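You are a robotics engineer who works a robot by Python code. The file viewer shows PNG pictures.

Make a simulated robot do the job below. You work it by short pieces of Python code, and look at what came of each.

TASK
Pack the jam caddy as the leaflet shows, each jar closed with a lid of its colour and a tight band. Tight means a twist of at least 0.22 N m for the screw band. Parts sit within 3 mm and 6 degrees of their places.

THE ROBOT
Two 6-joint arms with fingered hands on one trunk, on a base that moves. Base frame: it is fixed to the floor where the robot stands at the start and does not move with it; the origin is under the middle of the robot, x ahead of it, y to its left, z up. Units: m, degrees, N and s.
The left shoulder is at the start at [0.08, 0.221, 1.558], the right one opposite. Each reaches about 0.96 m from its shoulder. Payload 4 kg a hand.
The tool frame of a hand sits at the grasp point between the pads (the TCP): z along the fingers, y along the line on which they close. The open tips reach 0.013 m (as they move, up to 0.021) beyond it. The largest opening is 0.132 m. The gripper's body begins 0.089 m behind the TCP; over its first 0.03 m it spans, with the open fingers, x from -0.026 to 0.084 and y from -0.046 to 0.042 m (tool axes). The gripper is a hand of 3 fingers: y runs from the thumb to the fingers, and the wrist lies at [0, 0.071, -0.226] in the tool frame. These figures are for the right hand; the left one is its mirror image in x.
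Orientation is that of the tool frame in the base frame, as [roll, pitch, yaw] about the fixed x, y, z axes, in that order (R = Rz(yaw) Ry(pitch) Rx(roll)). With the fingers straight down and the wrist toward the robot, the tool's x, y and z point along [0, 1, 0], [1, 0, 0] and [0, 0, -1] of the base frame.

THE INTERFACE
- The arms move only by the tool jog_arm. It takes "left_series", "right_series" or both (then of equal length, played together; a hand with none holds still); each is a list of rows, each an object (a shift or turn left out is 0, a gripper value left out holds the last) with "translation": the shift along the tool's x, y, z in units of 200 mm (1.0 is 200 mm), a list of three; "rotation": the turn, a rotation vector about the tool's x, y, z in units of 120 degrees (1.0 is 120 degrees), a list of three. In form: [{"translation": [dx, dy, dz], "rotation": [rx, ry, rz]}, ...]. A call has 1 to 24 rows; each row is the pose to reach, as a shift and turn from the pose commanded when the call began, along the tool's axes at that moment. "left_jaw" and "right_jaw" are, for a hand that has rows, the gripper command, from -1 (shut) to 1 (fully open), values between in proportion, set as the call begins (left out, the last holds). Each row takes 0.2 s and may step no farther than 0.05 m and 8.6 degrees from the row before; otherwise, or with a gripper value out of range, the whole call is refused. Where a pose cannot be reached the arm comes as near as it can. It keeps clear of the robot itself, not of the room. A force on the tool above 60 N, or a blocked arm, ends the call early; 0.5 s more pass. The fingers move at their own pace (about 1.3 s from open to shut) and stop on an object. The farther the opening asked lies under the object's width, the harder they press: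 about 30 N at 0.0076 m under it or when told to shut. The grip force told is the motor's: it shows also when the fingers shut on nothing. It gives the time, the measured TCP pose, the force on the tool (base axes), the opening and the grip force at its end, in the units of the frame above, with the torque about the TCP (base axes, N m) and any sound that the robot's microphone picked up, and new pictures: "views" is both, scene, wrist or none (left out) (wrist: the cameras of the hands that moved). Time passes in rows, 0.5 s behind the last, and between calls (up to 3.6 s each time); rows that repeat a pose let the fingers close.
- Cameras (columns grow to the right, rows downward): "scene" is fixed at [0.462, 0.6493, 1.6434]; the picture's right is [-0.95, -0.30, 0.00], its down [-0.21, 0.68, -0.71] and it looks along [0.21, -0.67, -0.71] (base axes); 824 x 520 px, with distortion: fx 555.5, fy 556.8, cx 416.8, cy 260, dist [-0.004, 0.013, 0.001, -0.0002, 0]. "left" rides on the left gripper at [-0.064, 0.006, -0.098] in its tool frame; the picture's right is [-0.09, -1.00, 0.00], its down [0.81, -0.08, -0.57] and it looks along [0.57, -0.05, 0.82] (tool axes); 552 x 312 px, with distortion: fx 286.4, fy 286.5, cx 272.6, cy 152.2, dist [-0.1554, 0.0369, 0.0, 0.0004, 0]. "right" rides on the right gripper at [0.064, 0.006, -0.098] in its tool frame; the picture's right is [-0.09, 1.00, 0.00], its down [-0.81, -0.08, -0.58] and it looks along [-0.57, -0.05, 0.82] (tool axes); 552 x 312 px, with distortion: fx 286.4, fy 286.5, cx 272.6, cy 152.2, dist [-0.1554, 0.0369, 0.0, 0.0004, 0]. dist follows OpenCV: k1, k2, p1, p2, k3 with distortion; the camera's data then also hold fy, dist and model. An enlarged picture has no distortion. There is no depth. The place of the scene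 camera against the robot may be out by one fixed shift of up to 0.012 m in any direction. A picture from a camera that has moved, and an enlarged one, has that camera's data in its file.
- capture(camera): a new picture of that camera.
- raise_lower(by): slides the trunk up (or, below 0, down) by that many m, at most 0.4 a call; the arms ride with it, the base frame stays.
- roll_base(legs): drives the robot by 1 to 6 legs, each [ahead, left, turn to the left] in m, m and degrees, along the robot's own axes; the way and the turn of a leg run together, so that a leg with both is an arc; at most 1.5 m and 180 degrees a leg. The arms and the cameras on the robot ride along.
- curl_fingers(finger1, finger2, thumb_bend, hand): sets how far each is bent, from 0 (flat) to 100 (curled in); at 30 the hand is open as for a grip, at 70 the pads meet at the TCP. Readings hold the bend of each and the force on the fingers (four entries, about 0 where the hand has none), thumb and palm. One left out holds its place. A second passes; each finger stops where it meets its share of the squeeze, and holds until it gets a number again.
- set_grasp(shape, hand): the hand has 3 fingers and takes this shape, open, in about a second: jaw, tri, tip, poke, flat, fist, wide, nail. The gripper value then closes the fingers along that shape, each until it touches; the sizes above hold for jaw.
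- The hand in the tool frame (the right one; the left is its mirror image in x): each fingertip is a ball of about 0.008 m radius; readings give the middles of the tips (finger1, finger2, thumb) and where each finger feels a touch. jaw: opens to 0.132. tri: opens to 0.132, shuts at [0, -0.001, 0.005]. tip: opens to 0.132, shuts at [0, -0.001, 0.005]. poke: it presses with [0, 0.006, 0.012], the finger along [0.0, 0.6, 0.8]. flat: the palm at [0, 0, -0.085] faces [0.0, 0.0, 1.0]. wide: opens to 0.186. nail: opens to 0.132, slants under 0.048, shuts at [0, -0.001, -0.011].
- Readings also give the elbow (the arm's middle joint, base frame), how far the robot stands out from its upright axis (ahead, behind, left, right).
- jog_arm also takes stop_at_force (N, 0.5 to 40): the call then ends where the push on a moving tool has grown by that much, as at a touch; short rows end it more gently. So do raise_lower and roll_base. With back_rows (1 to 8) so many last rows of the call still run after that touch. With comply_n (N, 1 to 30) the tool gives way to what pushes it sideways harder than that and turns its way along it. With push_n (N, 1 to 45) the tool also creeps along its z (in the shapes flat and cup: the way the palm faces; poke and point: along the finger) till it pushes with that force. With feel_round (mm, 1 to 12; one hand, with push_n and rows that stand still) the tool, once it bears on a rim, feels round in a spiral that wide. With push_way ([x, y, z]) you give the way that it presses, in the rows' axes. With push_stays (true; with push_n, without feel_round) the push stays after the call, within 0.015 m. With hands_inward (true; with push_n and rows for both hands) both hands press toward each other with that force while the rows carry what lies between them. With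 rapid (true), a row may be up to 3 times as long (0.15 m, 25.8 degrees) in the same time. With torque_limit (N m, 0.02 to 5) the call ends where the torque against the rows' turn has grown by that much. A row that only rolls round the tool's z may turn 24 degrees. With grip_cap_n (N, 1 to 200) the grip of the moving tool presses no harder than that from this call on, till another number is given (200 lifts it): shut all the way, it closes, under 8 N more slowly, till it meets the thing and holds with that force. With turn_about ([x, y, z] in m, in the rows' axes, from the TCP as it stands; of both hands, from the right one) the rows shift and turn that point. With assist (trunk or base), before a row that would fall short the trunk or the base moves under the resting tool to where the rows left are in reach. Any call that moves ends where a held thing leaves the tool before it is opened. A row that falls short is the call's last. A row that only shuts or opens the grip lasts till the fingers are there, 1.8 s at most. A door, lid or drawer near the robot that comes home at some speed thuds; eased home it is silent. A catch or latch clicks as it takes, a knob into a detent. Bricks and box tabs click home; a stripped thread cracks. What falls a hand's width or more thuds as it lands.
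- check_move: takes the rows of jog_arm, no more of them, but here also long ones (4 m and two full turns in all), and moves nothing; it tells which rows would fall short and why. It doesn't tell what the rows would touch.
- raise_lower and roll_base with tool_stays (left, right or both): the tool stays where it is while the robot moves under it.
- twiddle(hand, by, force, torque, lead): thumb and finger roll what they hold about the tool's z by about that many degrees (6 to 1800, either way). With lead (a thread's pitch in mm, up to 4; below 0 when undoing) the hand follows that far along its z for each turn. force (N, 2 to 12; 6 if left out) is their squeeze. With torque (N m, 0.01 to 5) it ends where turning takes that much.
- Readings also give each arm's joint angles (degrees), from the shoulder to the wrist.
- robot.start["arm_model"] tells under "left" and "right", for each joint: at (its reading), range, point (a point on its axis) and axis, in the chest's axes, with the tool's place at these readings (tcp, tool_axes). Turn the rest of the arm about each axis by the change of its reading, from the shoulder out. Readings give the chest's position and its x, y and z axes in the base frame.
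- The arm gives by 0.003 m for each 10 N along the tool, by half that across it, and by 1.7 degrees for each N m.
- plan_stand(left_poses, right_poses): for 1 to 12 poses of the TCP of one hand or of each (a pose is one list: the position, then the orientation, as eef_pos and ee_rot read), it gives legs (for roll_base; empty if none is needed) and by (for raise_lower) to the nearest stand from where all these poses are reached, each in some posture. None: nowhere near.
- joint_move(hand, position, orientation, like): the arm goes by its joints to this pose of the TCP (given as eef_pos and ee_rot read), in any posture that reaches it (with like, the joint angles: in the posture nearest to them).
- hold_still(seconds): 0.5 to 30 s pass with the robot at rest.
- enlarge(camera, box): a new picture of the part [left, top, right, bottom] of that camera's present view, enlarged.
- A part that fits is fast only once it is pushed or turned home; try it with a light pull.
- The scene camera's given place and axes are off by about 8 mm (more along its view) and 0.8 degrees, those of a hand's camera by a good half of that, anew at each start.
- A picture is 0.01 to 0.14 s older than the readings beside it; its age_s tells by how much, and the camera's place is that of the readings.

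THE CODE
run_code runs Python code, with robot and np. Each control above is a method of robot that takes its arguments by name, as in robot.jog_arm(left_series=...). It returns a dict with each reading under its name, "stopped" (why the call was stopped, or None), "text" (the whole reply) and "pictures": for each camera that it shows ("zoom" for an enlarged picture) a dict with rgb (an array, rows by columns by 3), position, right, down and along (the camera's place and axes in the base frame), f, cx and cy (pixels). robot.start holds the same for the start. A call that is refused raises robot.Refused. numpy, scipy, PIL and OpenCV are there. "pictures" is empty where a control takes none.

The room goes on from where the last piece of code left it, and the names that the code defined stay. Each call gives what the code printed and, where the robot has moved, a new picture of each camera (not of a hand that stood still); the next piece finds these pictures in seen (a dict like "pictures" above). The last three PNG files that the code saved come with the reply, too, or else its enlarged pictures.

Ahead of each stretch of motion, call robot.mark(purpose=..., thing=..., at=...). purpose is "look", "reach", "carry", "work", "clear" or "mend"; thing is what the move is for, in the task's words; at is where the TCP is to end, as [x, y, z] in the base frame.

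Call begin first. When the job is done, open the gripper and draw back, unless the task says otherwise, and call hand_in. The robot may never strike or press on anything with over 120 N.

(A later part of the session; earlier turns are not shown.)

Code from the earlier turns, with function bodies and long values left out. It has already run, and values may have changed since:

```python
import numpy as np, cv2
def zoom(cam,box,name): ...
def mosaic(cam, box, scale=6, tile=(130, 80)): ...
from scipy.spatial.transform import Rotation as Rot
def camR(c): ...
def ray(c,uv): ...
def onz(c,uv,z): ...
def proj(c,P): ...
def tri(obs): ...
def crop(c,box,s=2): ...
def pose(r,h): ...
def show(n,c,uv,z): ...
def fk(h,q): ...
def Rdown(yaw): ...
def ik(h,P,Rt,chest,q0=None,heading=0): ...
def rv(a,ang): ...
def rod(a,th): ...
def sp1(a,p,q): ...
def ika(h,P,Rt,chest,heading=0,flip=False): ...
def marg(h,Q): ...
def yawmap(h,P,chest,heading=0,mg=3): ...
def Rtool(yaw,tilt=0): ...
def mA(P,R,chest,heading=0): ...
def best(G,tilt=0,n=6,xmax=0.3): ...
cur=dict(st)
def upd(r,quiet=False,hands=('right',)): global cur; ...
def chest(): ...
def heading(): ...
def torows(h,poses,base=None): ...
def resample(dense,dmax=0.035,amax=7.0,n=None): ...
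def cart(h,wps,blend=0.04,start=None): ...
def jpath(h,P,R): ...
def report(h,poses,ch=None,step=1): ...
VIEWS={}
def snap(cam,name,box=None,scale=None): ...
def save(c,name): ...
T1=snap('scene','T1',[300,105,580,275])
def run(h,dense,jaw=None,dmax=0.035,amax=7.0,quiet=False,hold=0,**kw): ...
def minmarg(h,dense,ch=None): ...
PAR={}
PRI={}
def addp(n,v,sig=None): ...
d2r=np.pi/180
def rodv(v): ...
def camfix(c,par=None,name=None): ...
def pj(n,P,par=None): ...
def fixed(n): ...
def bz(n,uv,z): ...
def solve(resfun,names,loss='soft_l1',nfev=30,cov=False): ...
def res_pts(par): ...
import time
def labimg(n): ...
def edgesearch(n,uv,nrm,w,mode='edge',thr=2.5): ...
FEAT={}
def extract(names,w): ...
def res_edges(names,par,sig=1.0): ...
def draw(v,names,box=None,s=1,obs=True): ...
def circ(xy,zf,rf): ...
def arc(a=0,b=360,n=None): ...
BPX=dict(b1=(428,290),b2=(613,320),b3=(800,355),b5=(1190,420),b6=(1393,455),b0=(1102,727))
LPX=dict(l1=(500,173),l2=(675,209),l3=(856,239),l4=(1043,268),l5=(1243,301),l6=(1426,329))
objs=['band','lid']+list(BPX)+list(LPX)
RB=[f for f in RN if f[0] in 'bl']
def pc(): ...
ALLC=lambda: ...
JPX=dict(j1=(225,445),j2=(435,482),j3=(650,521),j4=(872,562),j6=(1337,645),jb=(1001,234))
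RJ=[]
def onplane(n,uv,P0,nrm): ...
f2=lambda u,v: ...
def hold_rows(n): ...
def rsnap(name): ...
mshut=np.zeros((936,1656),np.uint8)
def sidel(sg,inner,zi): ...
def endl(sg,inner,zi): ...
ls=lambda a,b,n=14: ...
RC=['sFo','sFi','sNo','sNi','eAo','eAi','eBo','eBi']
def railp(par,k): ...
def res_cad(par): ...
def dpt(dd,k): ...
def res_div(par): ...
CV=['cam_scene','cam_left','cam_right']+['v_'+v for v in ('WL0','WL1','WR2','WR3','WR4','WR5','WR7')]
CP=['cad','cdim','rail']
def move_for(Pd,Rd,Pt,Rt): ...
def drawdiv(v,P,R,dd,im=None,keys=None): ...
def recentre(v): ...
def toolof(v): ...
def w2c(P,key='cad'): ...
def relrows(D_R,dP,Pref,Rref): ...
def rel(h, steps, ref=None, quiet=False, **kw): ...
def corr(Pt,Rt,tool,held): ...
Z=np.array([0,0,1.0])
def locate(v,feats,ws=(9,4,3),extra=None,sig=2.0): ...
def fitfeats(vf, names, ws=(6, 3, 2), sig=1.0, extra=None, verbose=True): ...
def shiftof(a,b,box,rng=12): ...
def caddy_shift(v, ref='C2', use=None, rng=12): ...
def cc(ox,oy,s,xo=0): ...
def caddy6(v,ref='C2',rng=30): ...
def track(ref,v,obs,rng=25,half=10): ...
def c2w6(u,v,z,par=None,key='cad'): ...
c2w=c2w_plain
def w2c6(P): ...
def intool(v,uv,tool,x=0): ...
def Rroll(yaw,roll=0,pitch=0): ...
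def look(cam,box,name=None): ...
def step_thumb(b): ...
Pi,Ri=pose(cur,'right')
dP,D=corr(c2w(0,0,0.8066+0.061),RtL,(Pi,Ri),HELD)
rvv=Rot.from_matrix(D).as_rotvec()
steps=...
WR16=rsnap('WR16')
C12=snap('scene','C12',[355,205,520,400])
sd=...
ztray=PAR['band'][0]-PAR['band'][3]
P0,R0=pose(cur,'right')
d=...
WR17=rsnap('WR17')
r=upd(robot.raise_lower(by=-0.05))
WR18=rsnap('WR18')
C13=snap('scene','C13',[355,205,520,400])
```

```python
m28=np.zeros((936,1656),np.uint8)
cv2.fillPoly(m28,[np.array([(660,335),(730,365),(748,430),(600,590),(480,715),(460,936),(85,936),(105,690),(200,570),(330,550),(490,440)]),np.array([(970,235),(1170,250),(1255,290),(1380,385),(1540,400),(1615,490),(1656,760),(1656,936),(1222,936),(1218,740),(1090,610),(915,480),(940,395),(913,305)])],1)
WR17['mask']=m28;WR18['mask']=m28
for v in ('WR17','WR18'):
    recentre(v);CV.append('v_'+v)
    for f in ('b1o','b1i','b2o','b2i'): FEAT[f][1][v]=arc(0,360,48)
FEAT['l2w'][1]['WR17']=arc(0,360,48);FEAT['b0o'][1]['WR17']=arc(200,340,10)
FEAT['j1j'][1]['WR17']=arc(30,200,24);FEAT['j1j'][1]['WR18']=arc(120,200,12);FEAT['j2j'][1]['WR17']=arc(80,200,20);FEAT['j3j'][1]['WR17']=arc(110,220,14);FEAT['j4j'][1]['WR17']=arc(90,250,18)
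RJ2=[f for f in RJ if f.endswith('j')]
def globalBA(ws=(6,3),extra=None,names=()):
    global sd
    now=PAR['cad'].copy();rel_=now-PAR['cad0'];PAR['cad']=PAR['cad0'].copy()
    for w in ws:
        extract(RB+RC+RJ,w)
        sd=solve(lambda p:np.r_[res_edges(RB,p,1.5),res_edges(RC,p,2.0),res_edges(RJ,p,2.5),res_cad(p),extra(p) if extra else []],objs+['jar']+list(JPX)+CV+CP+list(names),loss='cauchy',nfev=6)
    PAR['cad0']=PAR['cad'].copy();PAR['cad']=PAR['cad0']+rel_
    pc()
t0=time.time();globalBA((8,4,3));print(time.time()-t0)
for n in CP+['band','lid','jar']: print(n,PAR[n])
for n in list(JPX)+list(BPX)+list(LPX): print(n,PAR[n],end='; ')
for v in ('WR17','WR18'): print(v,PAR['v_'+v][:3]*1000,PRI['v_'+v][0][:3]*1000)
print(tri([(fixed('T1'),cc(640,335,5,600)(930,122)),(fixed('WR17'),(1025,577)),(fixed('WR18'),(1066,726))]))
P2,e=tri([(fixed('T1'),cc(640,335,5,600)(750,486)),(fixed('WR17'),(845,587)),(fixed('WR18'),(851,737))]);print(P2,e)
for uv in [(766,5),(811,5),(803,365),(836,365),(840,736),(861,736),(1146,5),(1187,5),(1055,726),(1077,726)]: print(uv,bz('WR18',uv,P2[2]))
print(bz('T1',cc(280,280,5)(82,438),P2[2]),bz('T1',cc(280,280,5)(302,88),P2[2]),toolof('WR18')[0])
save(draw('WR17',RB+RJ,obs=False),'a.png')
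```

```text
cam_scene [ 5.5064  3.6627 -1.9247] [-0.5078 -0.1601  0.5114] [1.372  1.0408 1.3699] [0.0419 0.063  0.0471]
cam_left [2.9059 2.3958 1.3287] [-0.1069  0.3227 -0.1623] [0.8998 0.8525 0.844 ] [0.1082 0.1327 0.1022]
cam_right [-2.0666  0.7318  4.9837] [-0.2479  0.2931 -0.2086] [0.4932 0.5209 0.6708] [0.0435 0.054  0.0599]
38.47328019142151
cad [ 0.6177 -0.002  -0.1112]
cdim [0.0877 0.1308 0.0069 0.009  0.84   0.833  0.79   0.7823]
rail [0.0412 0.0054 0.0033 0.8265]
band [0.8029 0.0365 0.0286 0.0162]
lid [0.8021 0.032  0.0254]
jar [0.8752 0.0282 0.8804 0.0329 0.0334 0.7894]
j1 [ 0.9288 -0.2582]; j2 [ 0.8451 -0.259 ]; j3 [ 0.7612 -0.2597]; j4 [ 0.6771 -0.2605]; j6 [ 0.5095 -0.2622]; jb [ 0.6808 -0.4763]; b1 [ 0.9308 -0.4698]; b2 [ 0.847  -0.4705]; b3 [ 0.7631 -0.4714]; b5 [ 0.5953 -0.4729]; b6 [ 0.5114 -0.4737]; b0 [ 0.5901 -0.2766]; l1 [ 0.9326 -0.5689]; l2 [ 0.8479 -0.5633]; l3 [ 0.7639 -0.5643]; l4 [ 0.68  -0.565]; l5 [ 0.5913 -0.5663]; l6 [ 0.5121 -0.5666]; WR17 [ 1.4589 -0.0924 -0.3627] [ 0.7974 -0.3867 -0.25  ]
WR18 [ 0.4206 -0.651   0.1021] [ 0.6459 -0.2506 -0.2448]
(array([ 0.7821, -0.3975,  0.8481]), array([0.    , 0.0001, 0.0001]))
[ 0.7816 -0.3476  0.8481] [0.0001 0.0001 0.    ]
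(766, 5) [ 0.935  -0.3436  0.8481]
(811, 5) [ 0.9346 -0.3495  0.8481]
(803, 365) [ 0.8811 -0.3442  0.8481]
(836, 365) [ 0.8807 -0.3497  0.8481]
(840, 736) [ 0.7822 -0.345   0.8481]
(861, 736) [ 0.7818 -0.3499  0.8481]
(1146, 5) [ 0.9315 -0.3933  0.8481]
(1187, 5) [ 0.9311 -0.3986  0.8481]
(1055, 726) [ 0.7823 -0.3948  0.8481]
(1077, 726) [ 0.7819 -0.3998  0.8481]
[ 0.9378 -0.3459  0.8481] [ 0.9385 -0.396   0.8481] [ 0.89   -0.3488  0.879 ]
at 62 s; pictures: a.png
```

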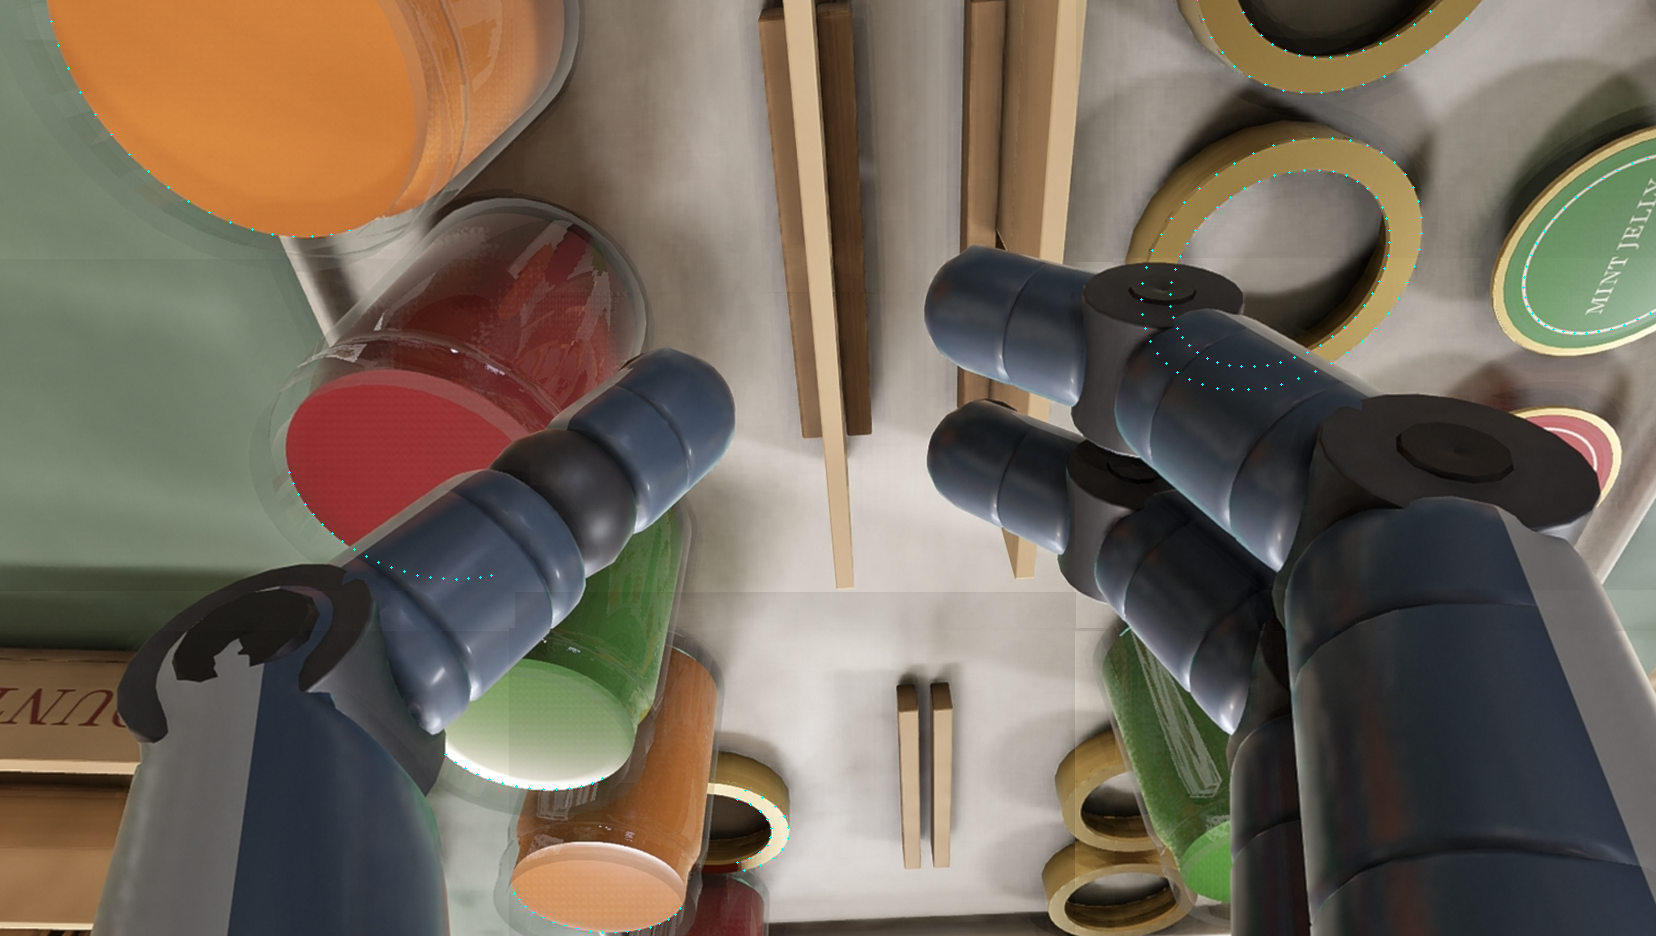

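```python
def goto_rel(Pt,Rt,tool,n=None,dmax=0.02,**kw):
    # straight move from the best estimate of the tool pose
    ps=resample(cart('right',[(Pt,Rt)],start=tool),dmax,6.0,n)
    return rel('right',[(P-tool[0],R@tool[1].T) for P,R in ps],ref=tool,**kw)
r=goto_rel((0.8895,-0.3461,0.8395),Rdown(0.45),toolof('WR18'),dmax=0.016)
WR19=rsnap('WR19');save(WR19,'a.png')
r=upd(robot.jog_arm(right_series=hold_rows(1),right_jaw=-1));print(r['right_fingertips'],r['right_finger forces'])
```

```text
t 63.5 stop None
  right [0.8888, -0.3454, 0.8393] [180.0, 0.1, 0.5] F [0.1, 0.0, -1.0] T [0.03, -0.05, 0.04] w 0.0277 g 0.1 q [55.8, 37.4, 0.0, 49.1, 40.1, -83.9, 91.7]
t 65.8 stop None
  right [0.8888, -0.3459, 0.839] [179.9, 0.1, 0.5] F [0.8, -1.2, 0.5] T [-0.11, -0.05, -0.01] w 0.0025 g 30.2 q [55.7, 37.3, 0.0, 49.2, 40.0, -83.9, 91.7]
[[0.0124, 0.0063, 0.0055], [-0.0129, 0.0072, 0.0042], [0.0008, -0.0084, 0.003]] [15.9, 13.6, 0.1, 0.0, 27.7, 0.0]
at 66 s; pictures: scene, right, a.png
```

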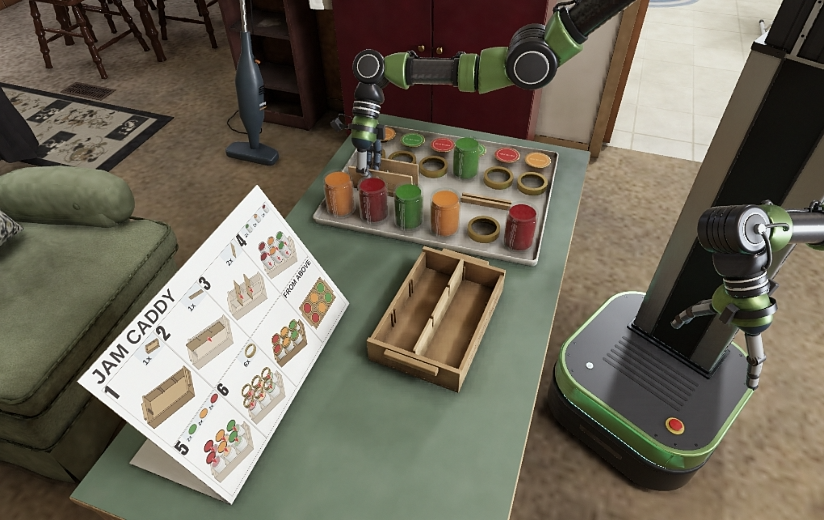

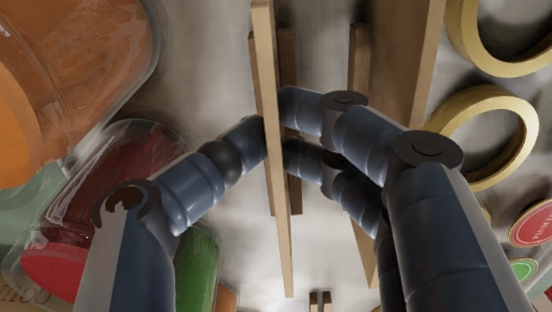

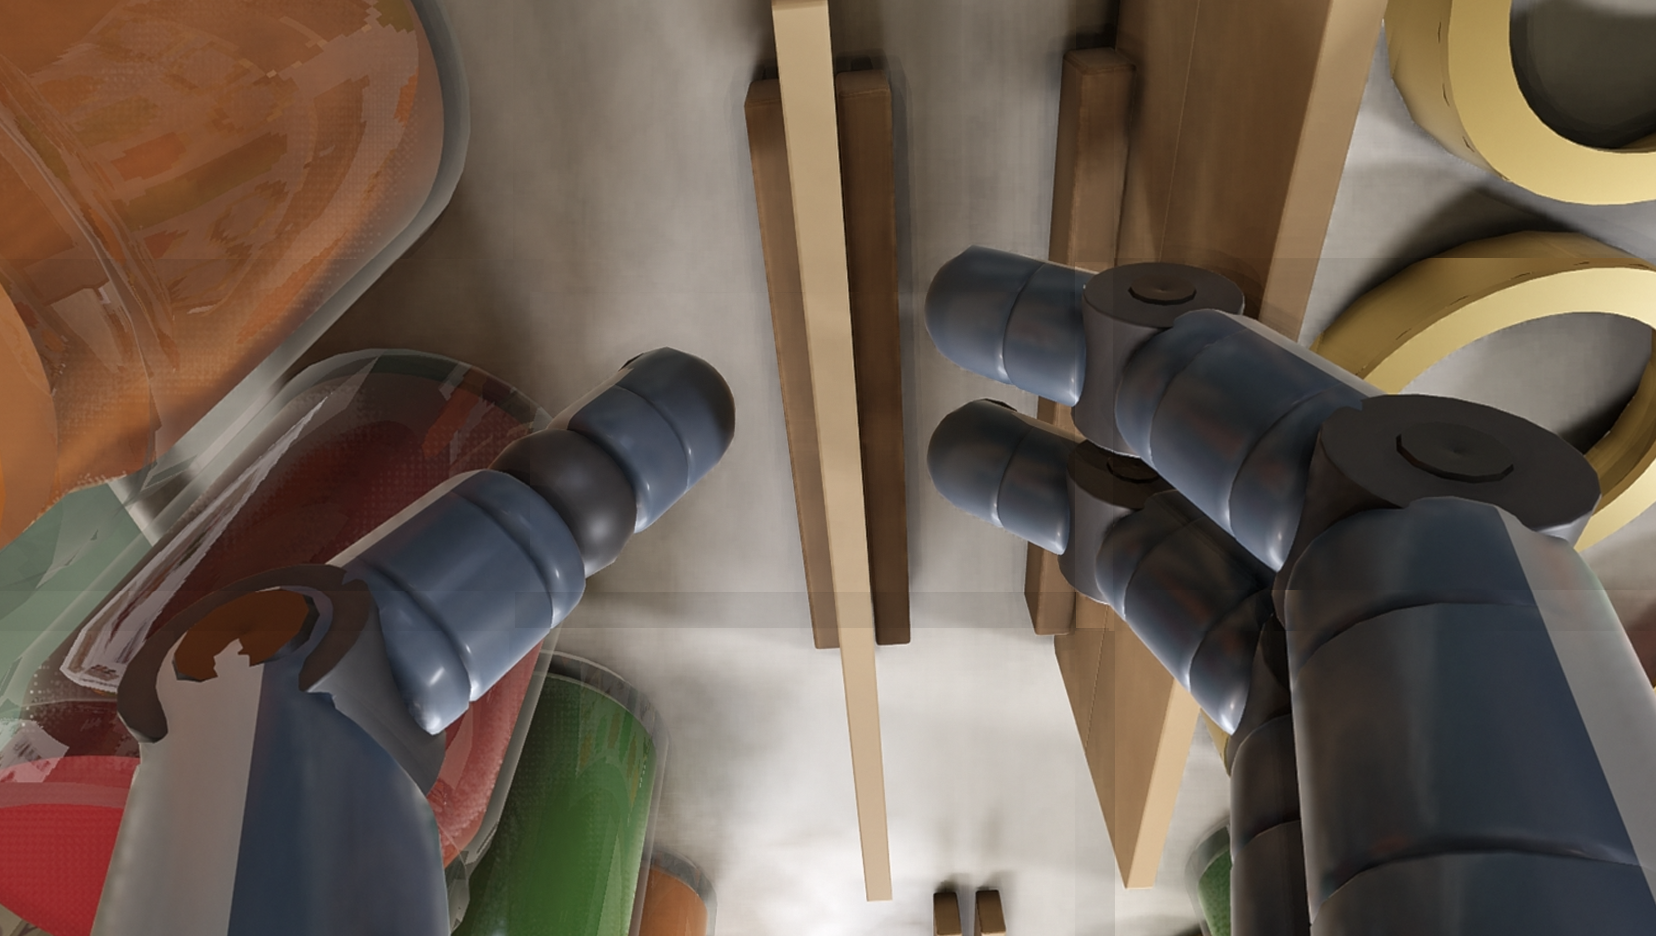

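```python
yC=PAR['cad'][2]/d2r
P0,R0=pose(cur,'right')
Pt=c2w(0.0298,-0.0412,0.909)
d=cart('right',[((P0[0],P0[1],0.955),Rdown(0.4)),((0.72,-0.17,0.955),Rroll(-4,-3)),(Pt+Z*0.012,Rroll(yC,-5)),(Pt,Rroll(yC,-5))],blend=0.025);print(minmarg('right',d))
robot.mark(purpose='carry',thing='first cross divider',at=[float(Pt[0]),float(Pt[1]),0.84])
r=run('right',d)
WR20=rsnap('WR20');WR20['mask']=mshut;C14=snap('scene','C14',[355,205,520,400]);save(WR20,'a.png');save(crop(C14,[300,250,850,750],3),'b.png')
```

```text
16.815445872793134
t 70.1 stop None
  right [0.6416, -0.0482, 0.9093] [175.3, 0.1, -6.2] F [-0.2, -0.4, 0.1] T [-0.03, 0.0, 0.04] w 0.0025 g 30.2 q [13.8, 21.1, 0.0, 88.1, 20.3, -79.9, 145.5]
at 70 s; pictures: scene, right, a.png, b.png
```

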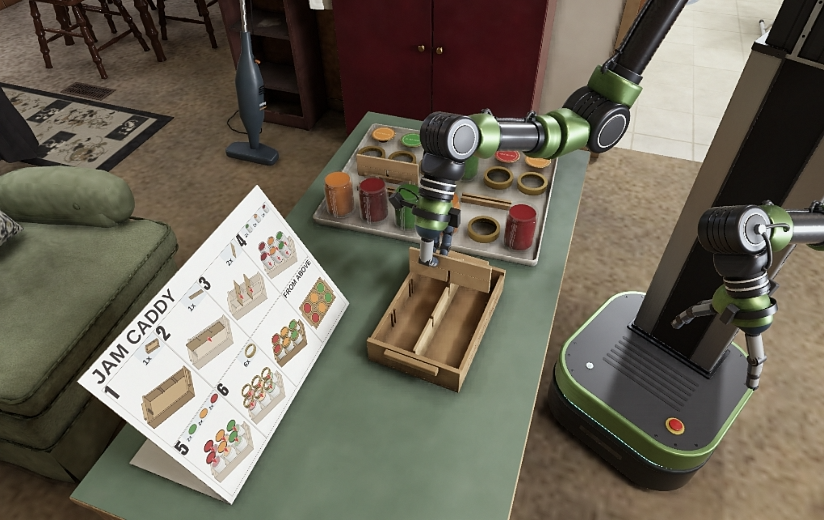

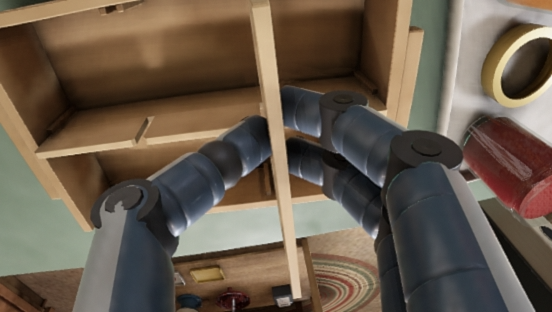

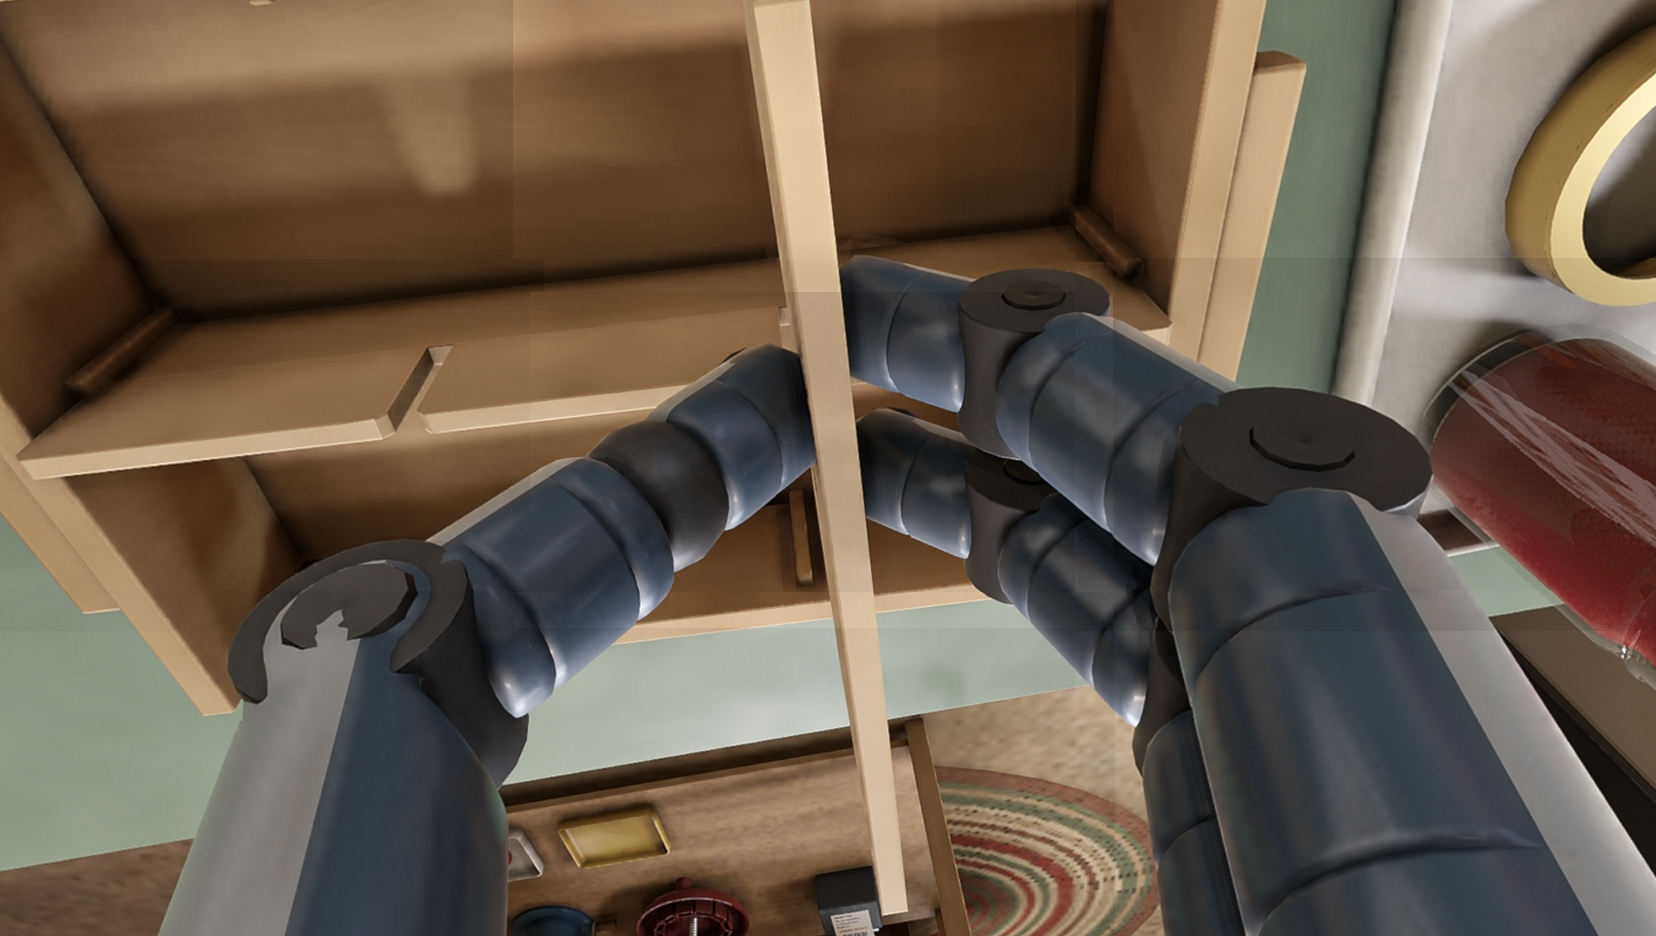

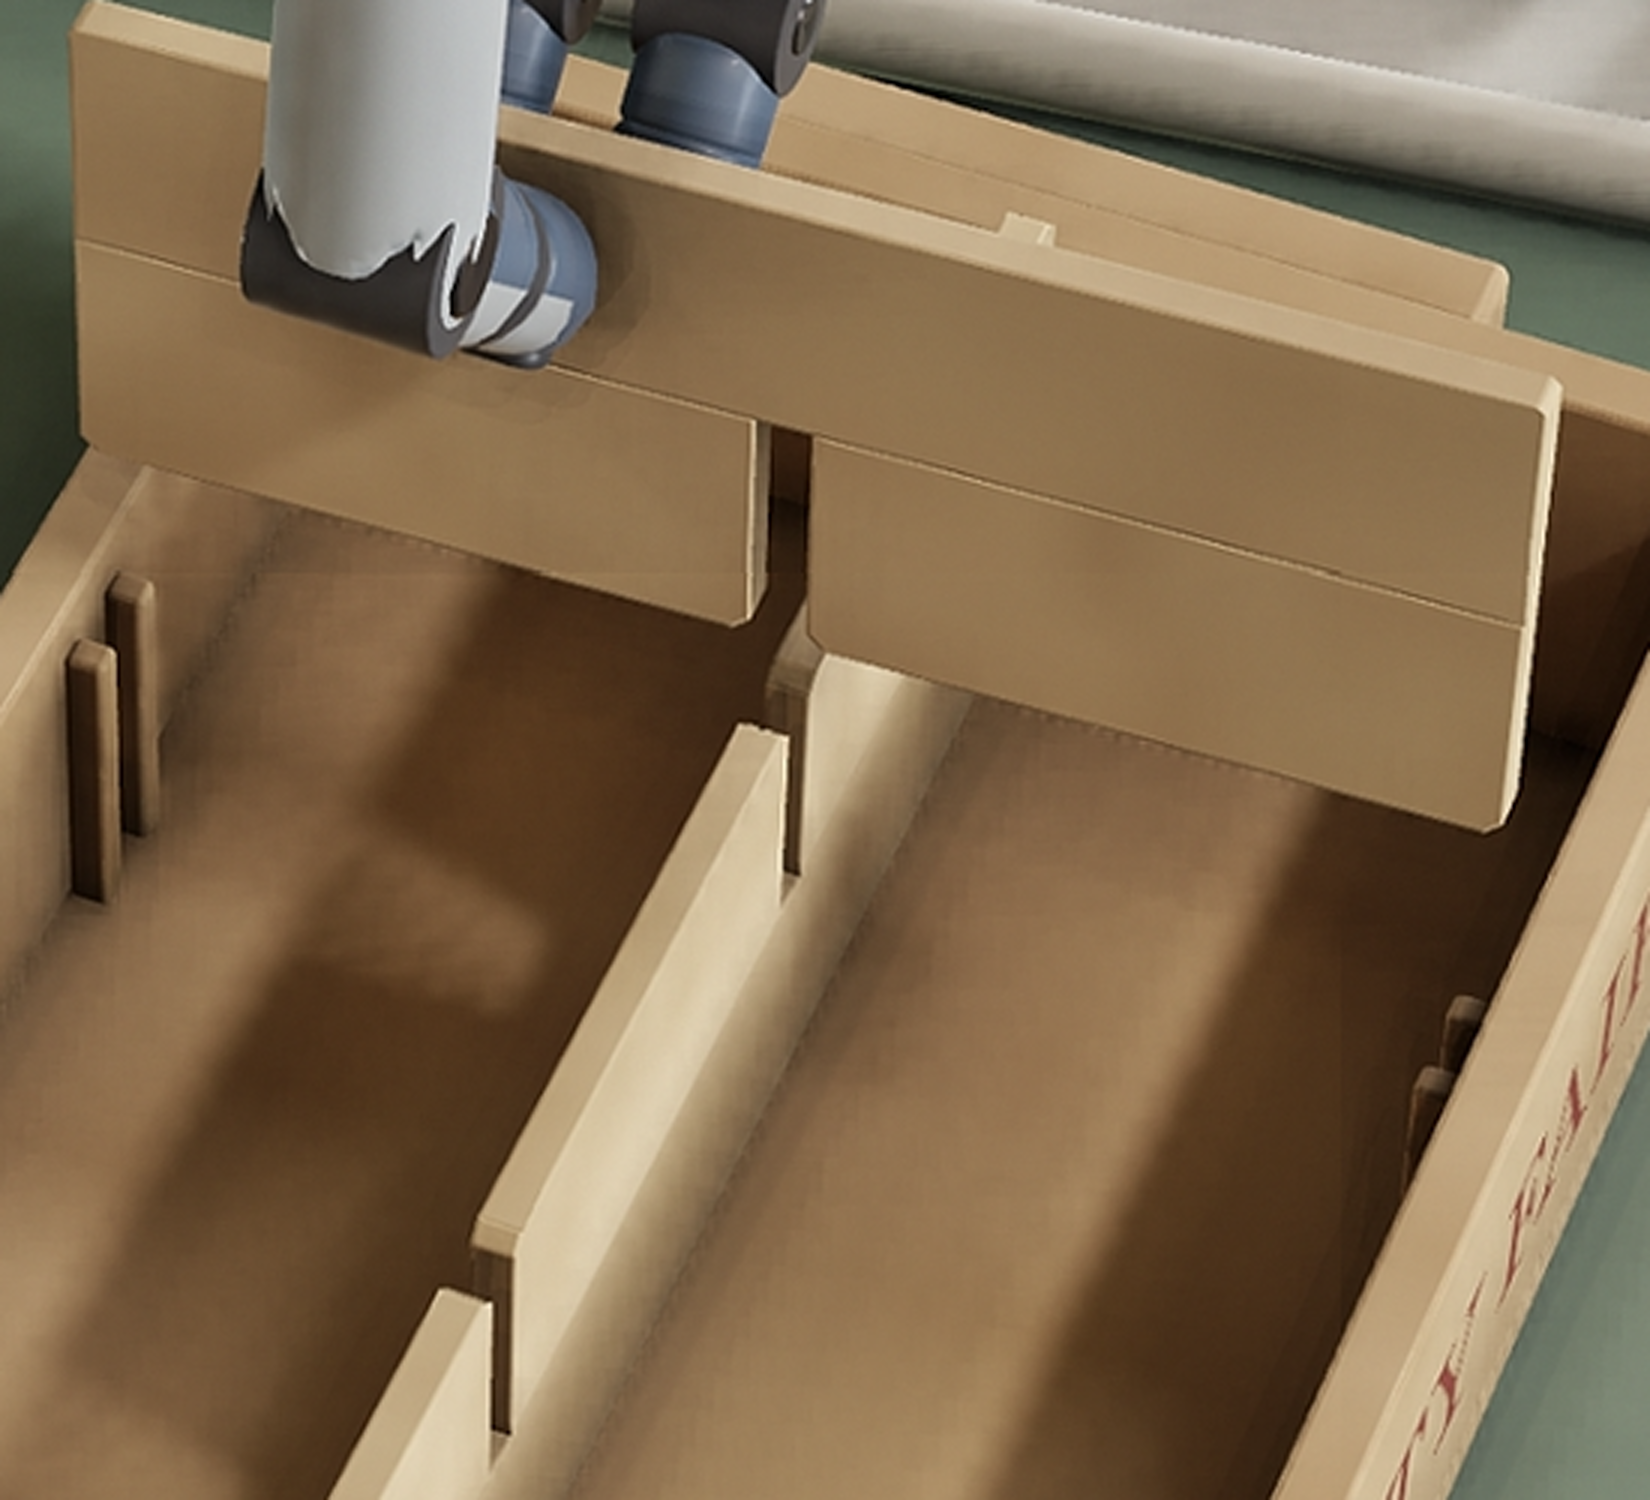

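```python
addp('xdim',[0.0797,0.0025,0.061,0.0031,0.0298],[0.002,0.0002,0.001,0.0005,0.002]) # hl ht H nw top-to-notch
addp('xv',np.r_[c2w(0,-0.0412,0.918),0,0,0],[0.05]*3+[0.5]*3)
def xR(p): return rod([0,0,1],p['cad'][2])@rodv(p['xv'][3:])
def xp(p,a,b,c):
    a,b,c=np.broadcast_arrays(a,b,c);return np.stack([a,b,c],-1)@xR(p).T+p['xv'][:3]
X=lambda p:p['xdim']
FEAT['xtB']=(lambda p,t:xp(p,t,-X(p)[1]+0.0001,0*t-0.0001),{},'edge')
FEAT['xtF']=(lambda p,t:xp(p,t,X(p)[1]-0.0001,0*t-0.0001),{},'edge')
FEAT['xbF']=(lambda p,t:xp(p,t,X(p)[1],-X(p)[2]),{},'edge')
FEAT['xm']=(lambda p,t:xp(p,t,X(p)[1],-X(p)[4]),{},'ridge')
FEAT['xeF']=(lambda p,t:xp(p,X(p)[0],X(p)[1],t),{},'edge')
FEAT['xeN']=(lambda p,t:xp(p,-X(p)[0],-X(p)[1],t),{},'edge')
FEAT['xnF']=(lambda p,t:xp(p,X(p)[3],-X(p)[1],t),{},'edge')
FEAT['xnN']=(lambda p,t:xp(p,-X(p)[3],X(p)[1],t),{},'edge')
FEAT['xtE']=(lambda p,t:xp(p,-X(p)[0]+0.0012,t,0*t),{},'edge')
XS={'xtB':np.r_[ls(0.058,0.075,6),ls(-0.075,0.025,16)],'xtF':np.r_[ls(0.058,0.075,6),ls(-0.075,0.025,16)],'xbF':np.r_[ls(0.008,0.072,14),ls(-0.075,-0.008,14)],'xm':np.r_[ls(0.062,0.076,5),ls(0.005,0.022,5),ls(-0.076,-0.006,14)],'xeF':ls(-0.055,-0.005),'xeN':ls(-0.055,-0.005),'xnF':ls(-0.055,-0.04,6),'xnN':ls(-0.055,-0.036,6)}
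XW={'xtB':np.r_[ls(0.05,0.075,10),ls(-0.075,0.0,14)],'xtF':np.r_[ls(0.05,0.075,10),ls(-0.075,-0.03,10)],'xbF':ls(0.012,0.06,12),'xtE':ls(-0.0012,0.0012,4)}
s3=cc(300,250,3)
def xpts(p):
    hl_,ht,H,nw,nd=p['xdim'];out=[]
    for v,(a,b,c),uv in XP(hl_,ht,H,nw,nd): out.append((pj(v,xp(p,a,b,c),p)-uv)/1.5)
    return np.concatenate(out)
XP=lambda hl_,ht,H,nw,nd:[('C14',(hl_,ht,-nd),s3(75,238)),('C14',(-hl_,ht,-nd),s3(1526,628)),('C14',(nw,ht,-nd),s3(753,420)),('C14',(-nw,ht,-nd),s3(813,436)),('C14',(nw+.002,ht,-H),s3(735,627)),('C14',(-hl_+.002,ht,-H),s3(1488,833)),('C14',(-hl_+.0012,ht,0),s3(1535,408)),('C14',(hl_-.0012,-ht,0),s3(90,1)),
 ('WR20',(-hl_+.0012,ht,0),(883,914)),('WR20',(-hl_+.0012,-ht,0),(907,911)),('WR20',(hl_-.0012,ht,0),(755,6)),('WR20',(hl_-.0012,-ht,0),(809,0))]
FW={'eBo':np.r_[ls(.053,.065,4)],'eBi':ls(0.012,0.065),'eAi':ls(-0.08,-0.015),'eAo':ls(-.083,-.055,6),'sNo':np.r_[ls(-0.03,0.02,10),ls(-0.085,-0.055,6)],'sNi':np.r_[ls(-0.03,0.02,10),ls(-0.085,-0.055,6)],'b0o':arc(30,180,14),'b0i':arc(60,180,12)}
WR20['mask']=mshut.copy();cv2.fillPoly(WR20['mask'],[np.array([(735,0),(815,0),(845,260),(800,360),(775,300)])],1)
Pj,Rj=locate('WR20',FW,ws=(10,5,3))
solve(xpts,['xv','xdim']);print(np.round(xpts(PAR),1))
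VIEWS['WR20x']=dict(WR20);VIEWS['WR20x'].pop('mask');PAR['v_WR20x']=PAR['v_WR20'].copy()
OB=fitfeats({'C14':XS,'WR20x':XW},['xv','xdim'],ws=(3,2),sig=1.0,extra=xpts)
print(PAR['xdim'],w2c(PAR['xv'][:3]),PAR['xv'][3:]/d2r)
def xrep():
    for a in (1,0,-1): print(a,'bottom',w2c(xp(PAR,a*PAR['xdim'][0],0,-PAR['xdim'][2]))*1000,'top',w2c(xp(PAR,a*PAR['xdim'][0],0,0))*1000)
xrep()
def drawf(v,feats,im=None,col=(0,255,255)):
    im=VIEWS[v]['rgb'].copy() if im is None else im
    for fn,t in feats.items():
        for u in pj(v,FEAT[fn][0](PAR,t)): cv2.circle(im,(int(round(u[0])),int(round(u[1]))),1,col,-1)
    return im
save(drawf('WR20',XW,drawf('WR20',FW),(255,0,255)),'a.png');save(crop(dict(rgb=drawf('C14',XS)),[300,230,850,560],3),'b.png')
```

```text
WR20 corr [-0.02  0.77 -0.82] prior [ 0.26  0.61 -0.68] n 80 med 0.25
[ 0.2  0.4  0.2 -0.6  1.   0.2  0.3 -0.  -0.7 -0.  -0.8 -0.3  1.  -0.2  1.9 -0.4 -0.7  0.4 -0.  -0.7  0.   0.4 -0.2 -0.8]
fit n 218 med 0.23 {'xv': [0.06, 0.03, 0.07, 1.05, 0.99, 0.43], 'xdim': [0.06, 0.02, 0.14, 0.1, 0.12]}
[0.0794 0.0026 0.0616 0.0031 0.0309] [ 0.0007 -0.0446  0.9198] [1.5148 1.0375 1.6897]
1 bottom [ 78.8928 -40.6015 856.8354] top [ 80.0322 -42.2135 918.4191]
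0 bottom [ -0.4199 -42.9602 858.241 ] top [  0.7195 -44.5722 919.8247]
-1 bottom [-79.7326 -45.3188 859.6466] top [-78.5933 -46.9308 921.2303]
at 70 s; pictures: a.png, b.png
```

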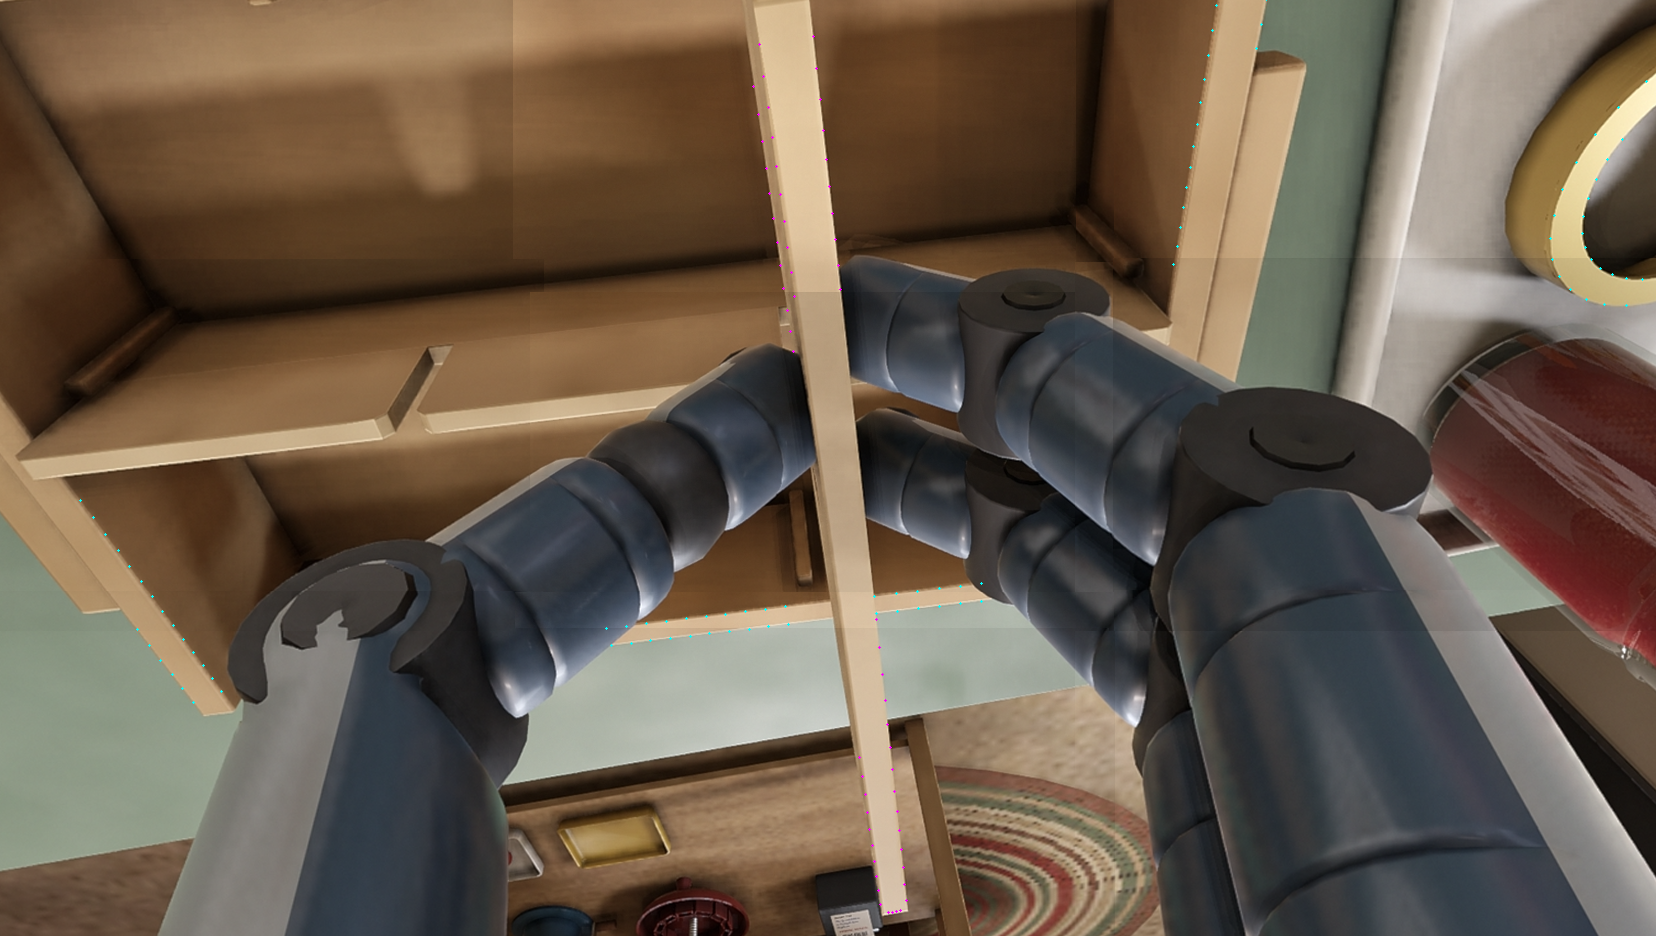

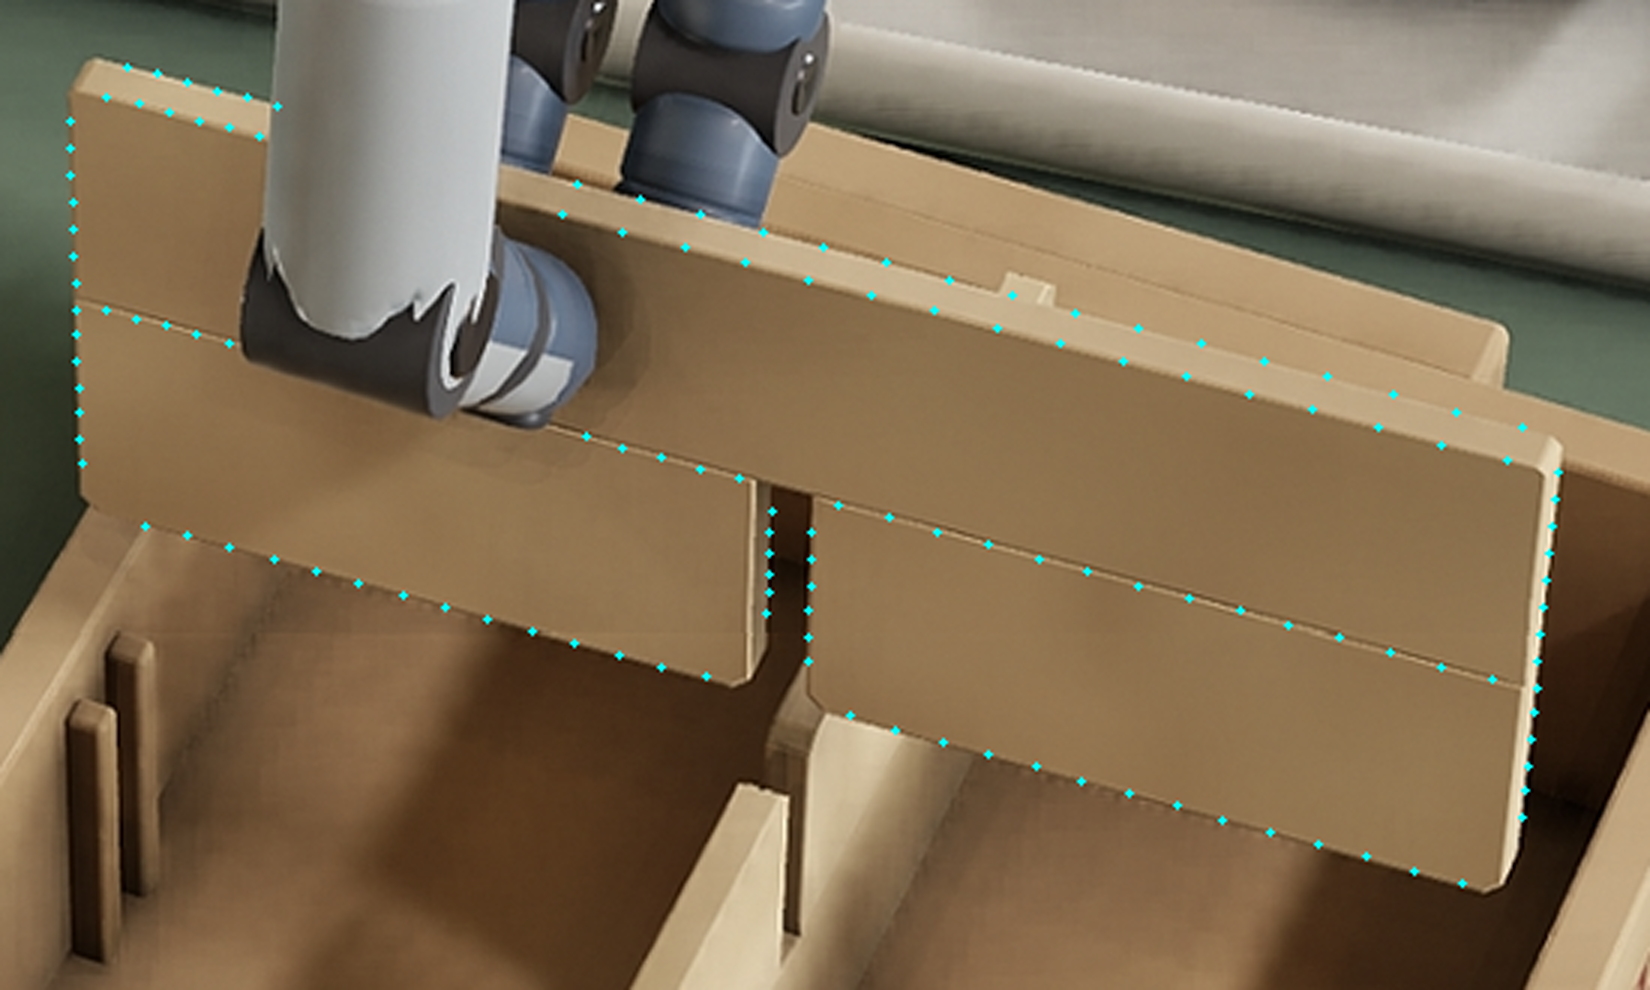

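```python
def xheld(tool): return (tool[1].T@(PAR['xv'][:3]-tool[0]),tool[1].T@xR(PAR))
def xmove(tool,u,v,zbot,dzs,drift=(0,0),**kw):
    H=PAR['xdim'][2];z0=PAR['xv'][2]
    dP,D=corr(c2w(u,v,z0),rod([0,0,1],PAR['cad'][2]),tool,xheld(tool));rvv=Rot.from_matrix(D).as_rotvec()
    tot=z0-H-zbot;print('corr',dP*1000,rvv/d2r,'down',tot)
    steps=[((dP+np.r_[drift,0])*k-Z*min(dz,tot),rodv(rvv*k)) for k,dz in dzs]
    return rel('right',steps,ref=tool,**kw)
def xmeasure(wn,cn,held,XS_=None,FW_=None):
    W=rsnap(wn);W['mask']=WR20['mask'];C=snap('scene',cn,[355,205,520,400]);caddy_shift(cn,rng=20)
    tool=locate(wn,FW_ or FW,ws=(10,5,3))
    PAR['xv']=np.r_[tool[0]+tool[1]@held[0],Rot.from_matrix(rod([0,0,1],PAR['cad'][2]).T@tool[1]@held[1]).as_rotvec()];PRI['xv']=(PAR['xv'].copy(),np.array([0.002]*3+[0.02]*3))
    print('by hand:');xrep()
    VIEWS[wn+'x']=dict(W);VIEWS[wn+'x'].pop('mask');PAR['v_'+wn+'x']=PAR['v_'+wn].copy()
    fitfeats({cn:XS_ or XS,wn+'x':XW},['xv'],ws=(4,2),sig=1.0);xrep()
    save(drawf(wn,XW,drawf(wn,FW_ or FW),(255,0,255)),'a.png')
    u=pj(cn,PAR['xv'][:3]).astype(int);save(crop(dict(rgb=drawf(cn,XS_ or XS)),[u[0]-275,u[1]-90,u[0]+275,u[1]+290],3),'b.png')
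    return tool
held=xheld((Pj,Rj))
r=xmove((Pj,Rj),0,-0.0412,0.8365,[(0.4,0.001),(0.8,0.003),(1,0.005),(1,0.007),(1,0.009),(1,0.011),(1,0.0135),(1,0.0165),(1,0.0195),(1,0.03)],stop_at_force=3)
tool=xmeasure('WR21','C15',held)
```

```text
corr [-0.2708  2.3344  0.493 ] [-1.6205 -0.863  -1.6897] down 0.02170940637520513
t 72.6 stop None
  right [0.6433, -0.0438, 0.8883] [173.6, -1.0, -7.9] F [0.4, -0.5, 0.2] T [0.02, -0.01, 0.02] w 0.0028 g 29.9 q [12.7, 21.6, 0.0, 83.9, 17.4, -76.5, 146.6]
caddy 6 [1.8218 0.3896 0.1229] 0.62
WR21 corr [-0.38 -0.25 -0.26] prior [0.08 0.18 0.08] n 73 med 0.24
by hand:
1 bottom [ 81.0719 -39.6287 835.8079] top [ 81.066  -39.294  897.4222]
0 bottom [  1.7116 -39.6472 835.8004] top [  1.7057 -39.3125 897.4148]
-1 bottom [-77.6486 -39.6657 835.7929] top [-77.6545 -39.331  897.4073]
fit n 194 med 0.21 {'xv': [0.07, 0.03, 0.06, 0.83, 1.17, 0.43]}
1 bottom [ 81.5539 -39.4583 836.1695] top [ 81.0839 -38.6801 897.7781]
0 bottom [  2.1977 -39.9955 835.571 ] top [  1.7277 -39.2173 897.1795]
-1 bottom [-77.1585 -40.5327 834.9724] top [-77.6285 -39.7545 896.5809]
at 73 s; pictures: scene, right, a.png, b.png
```

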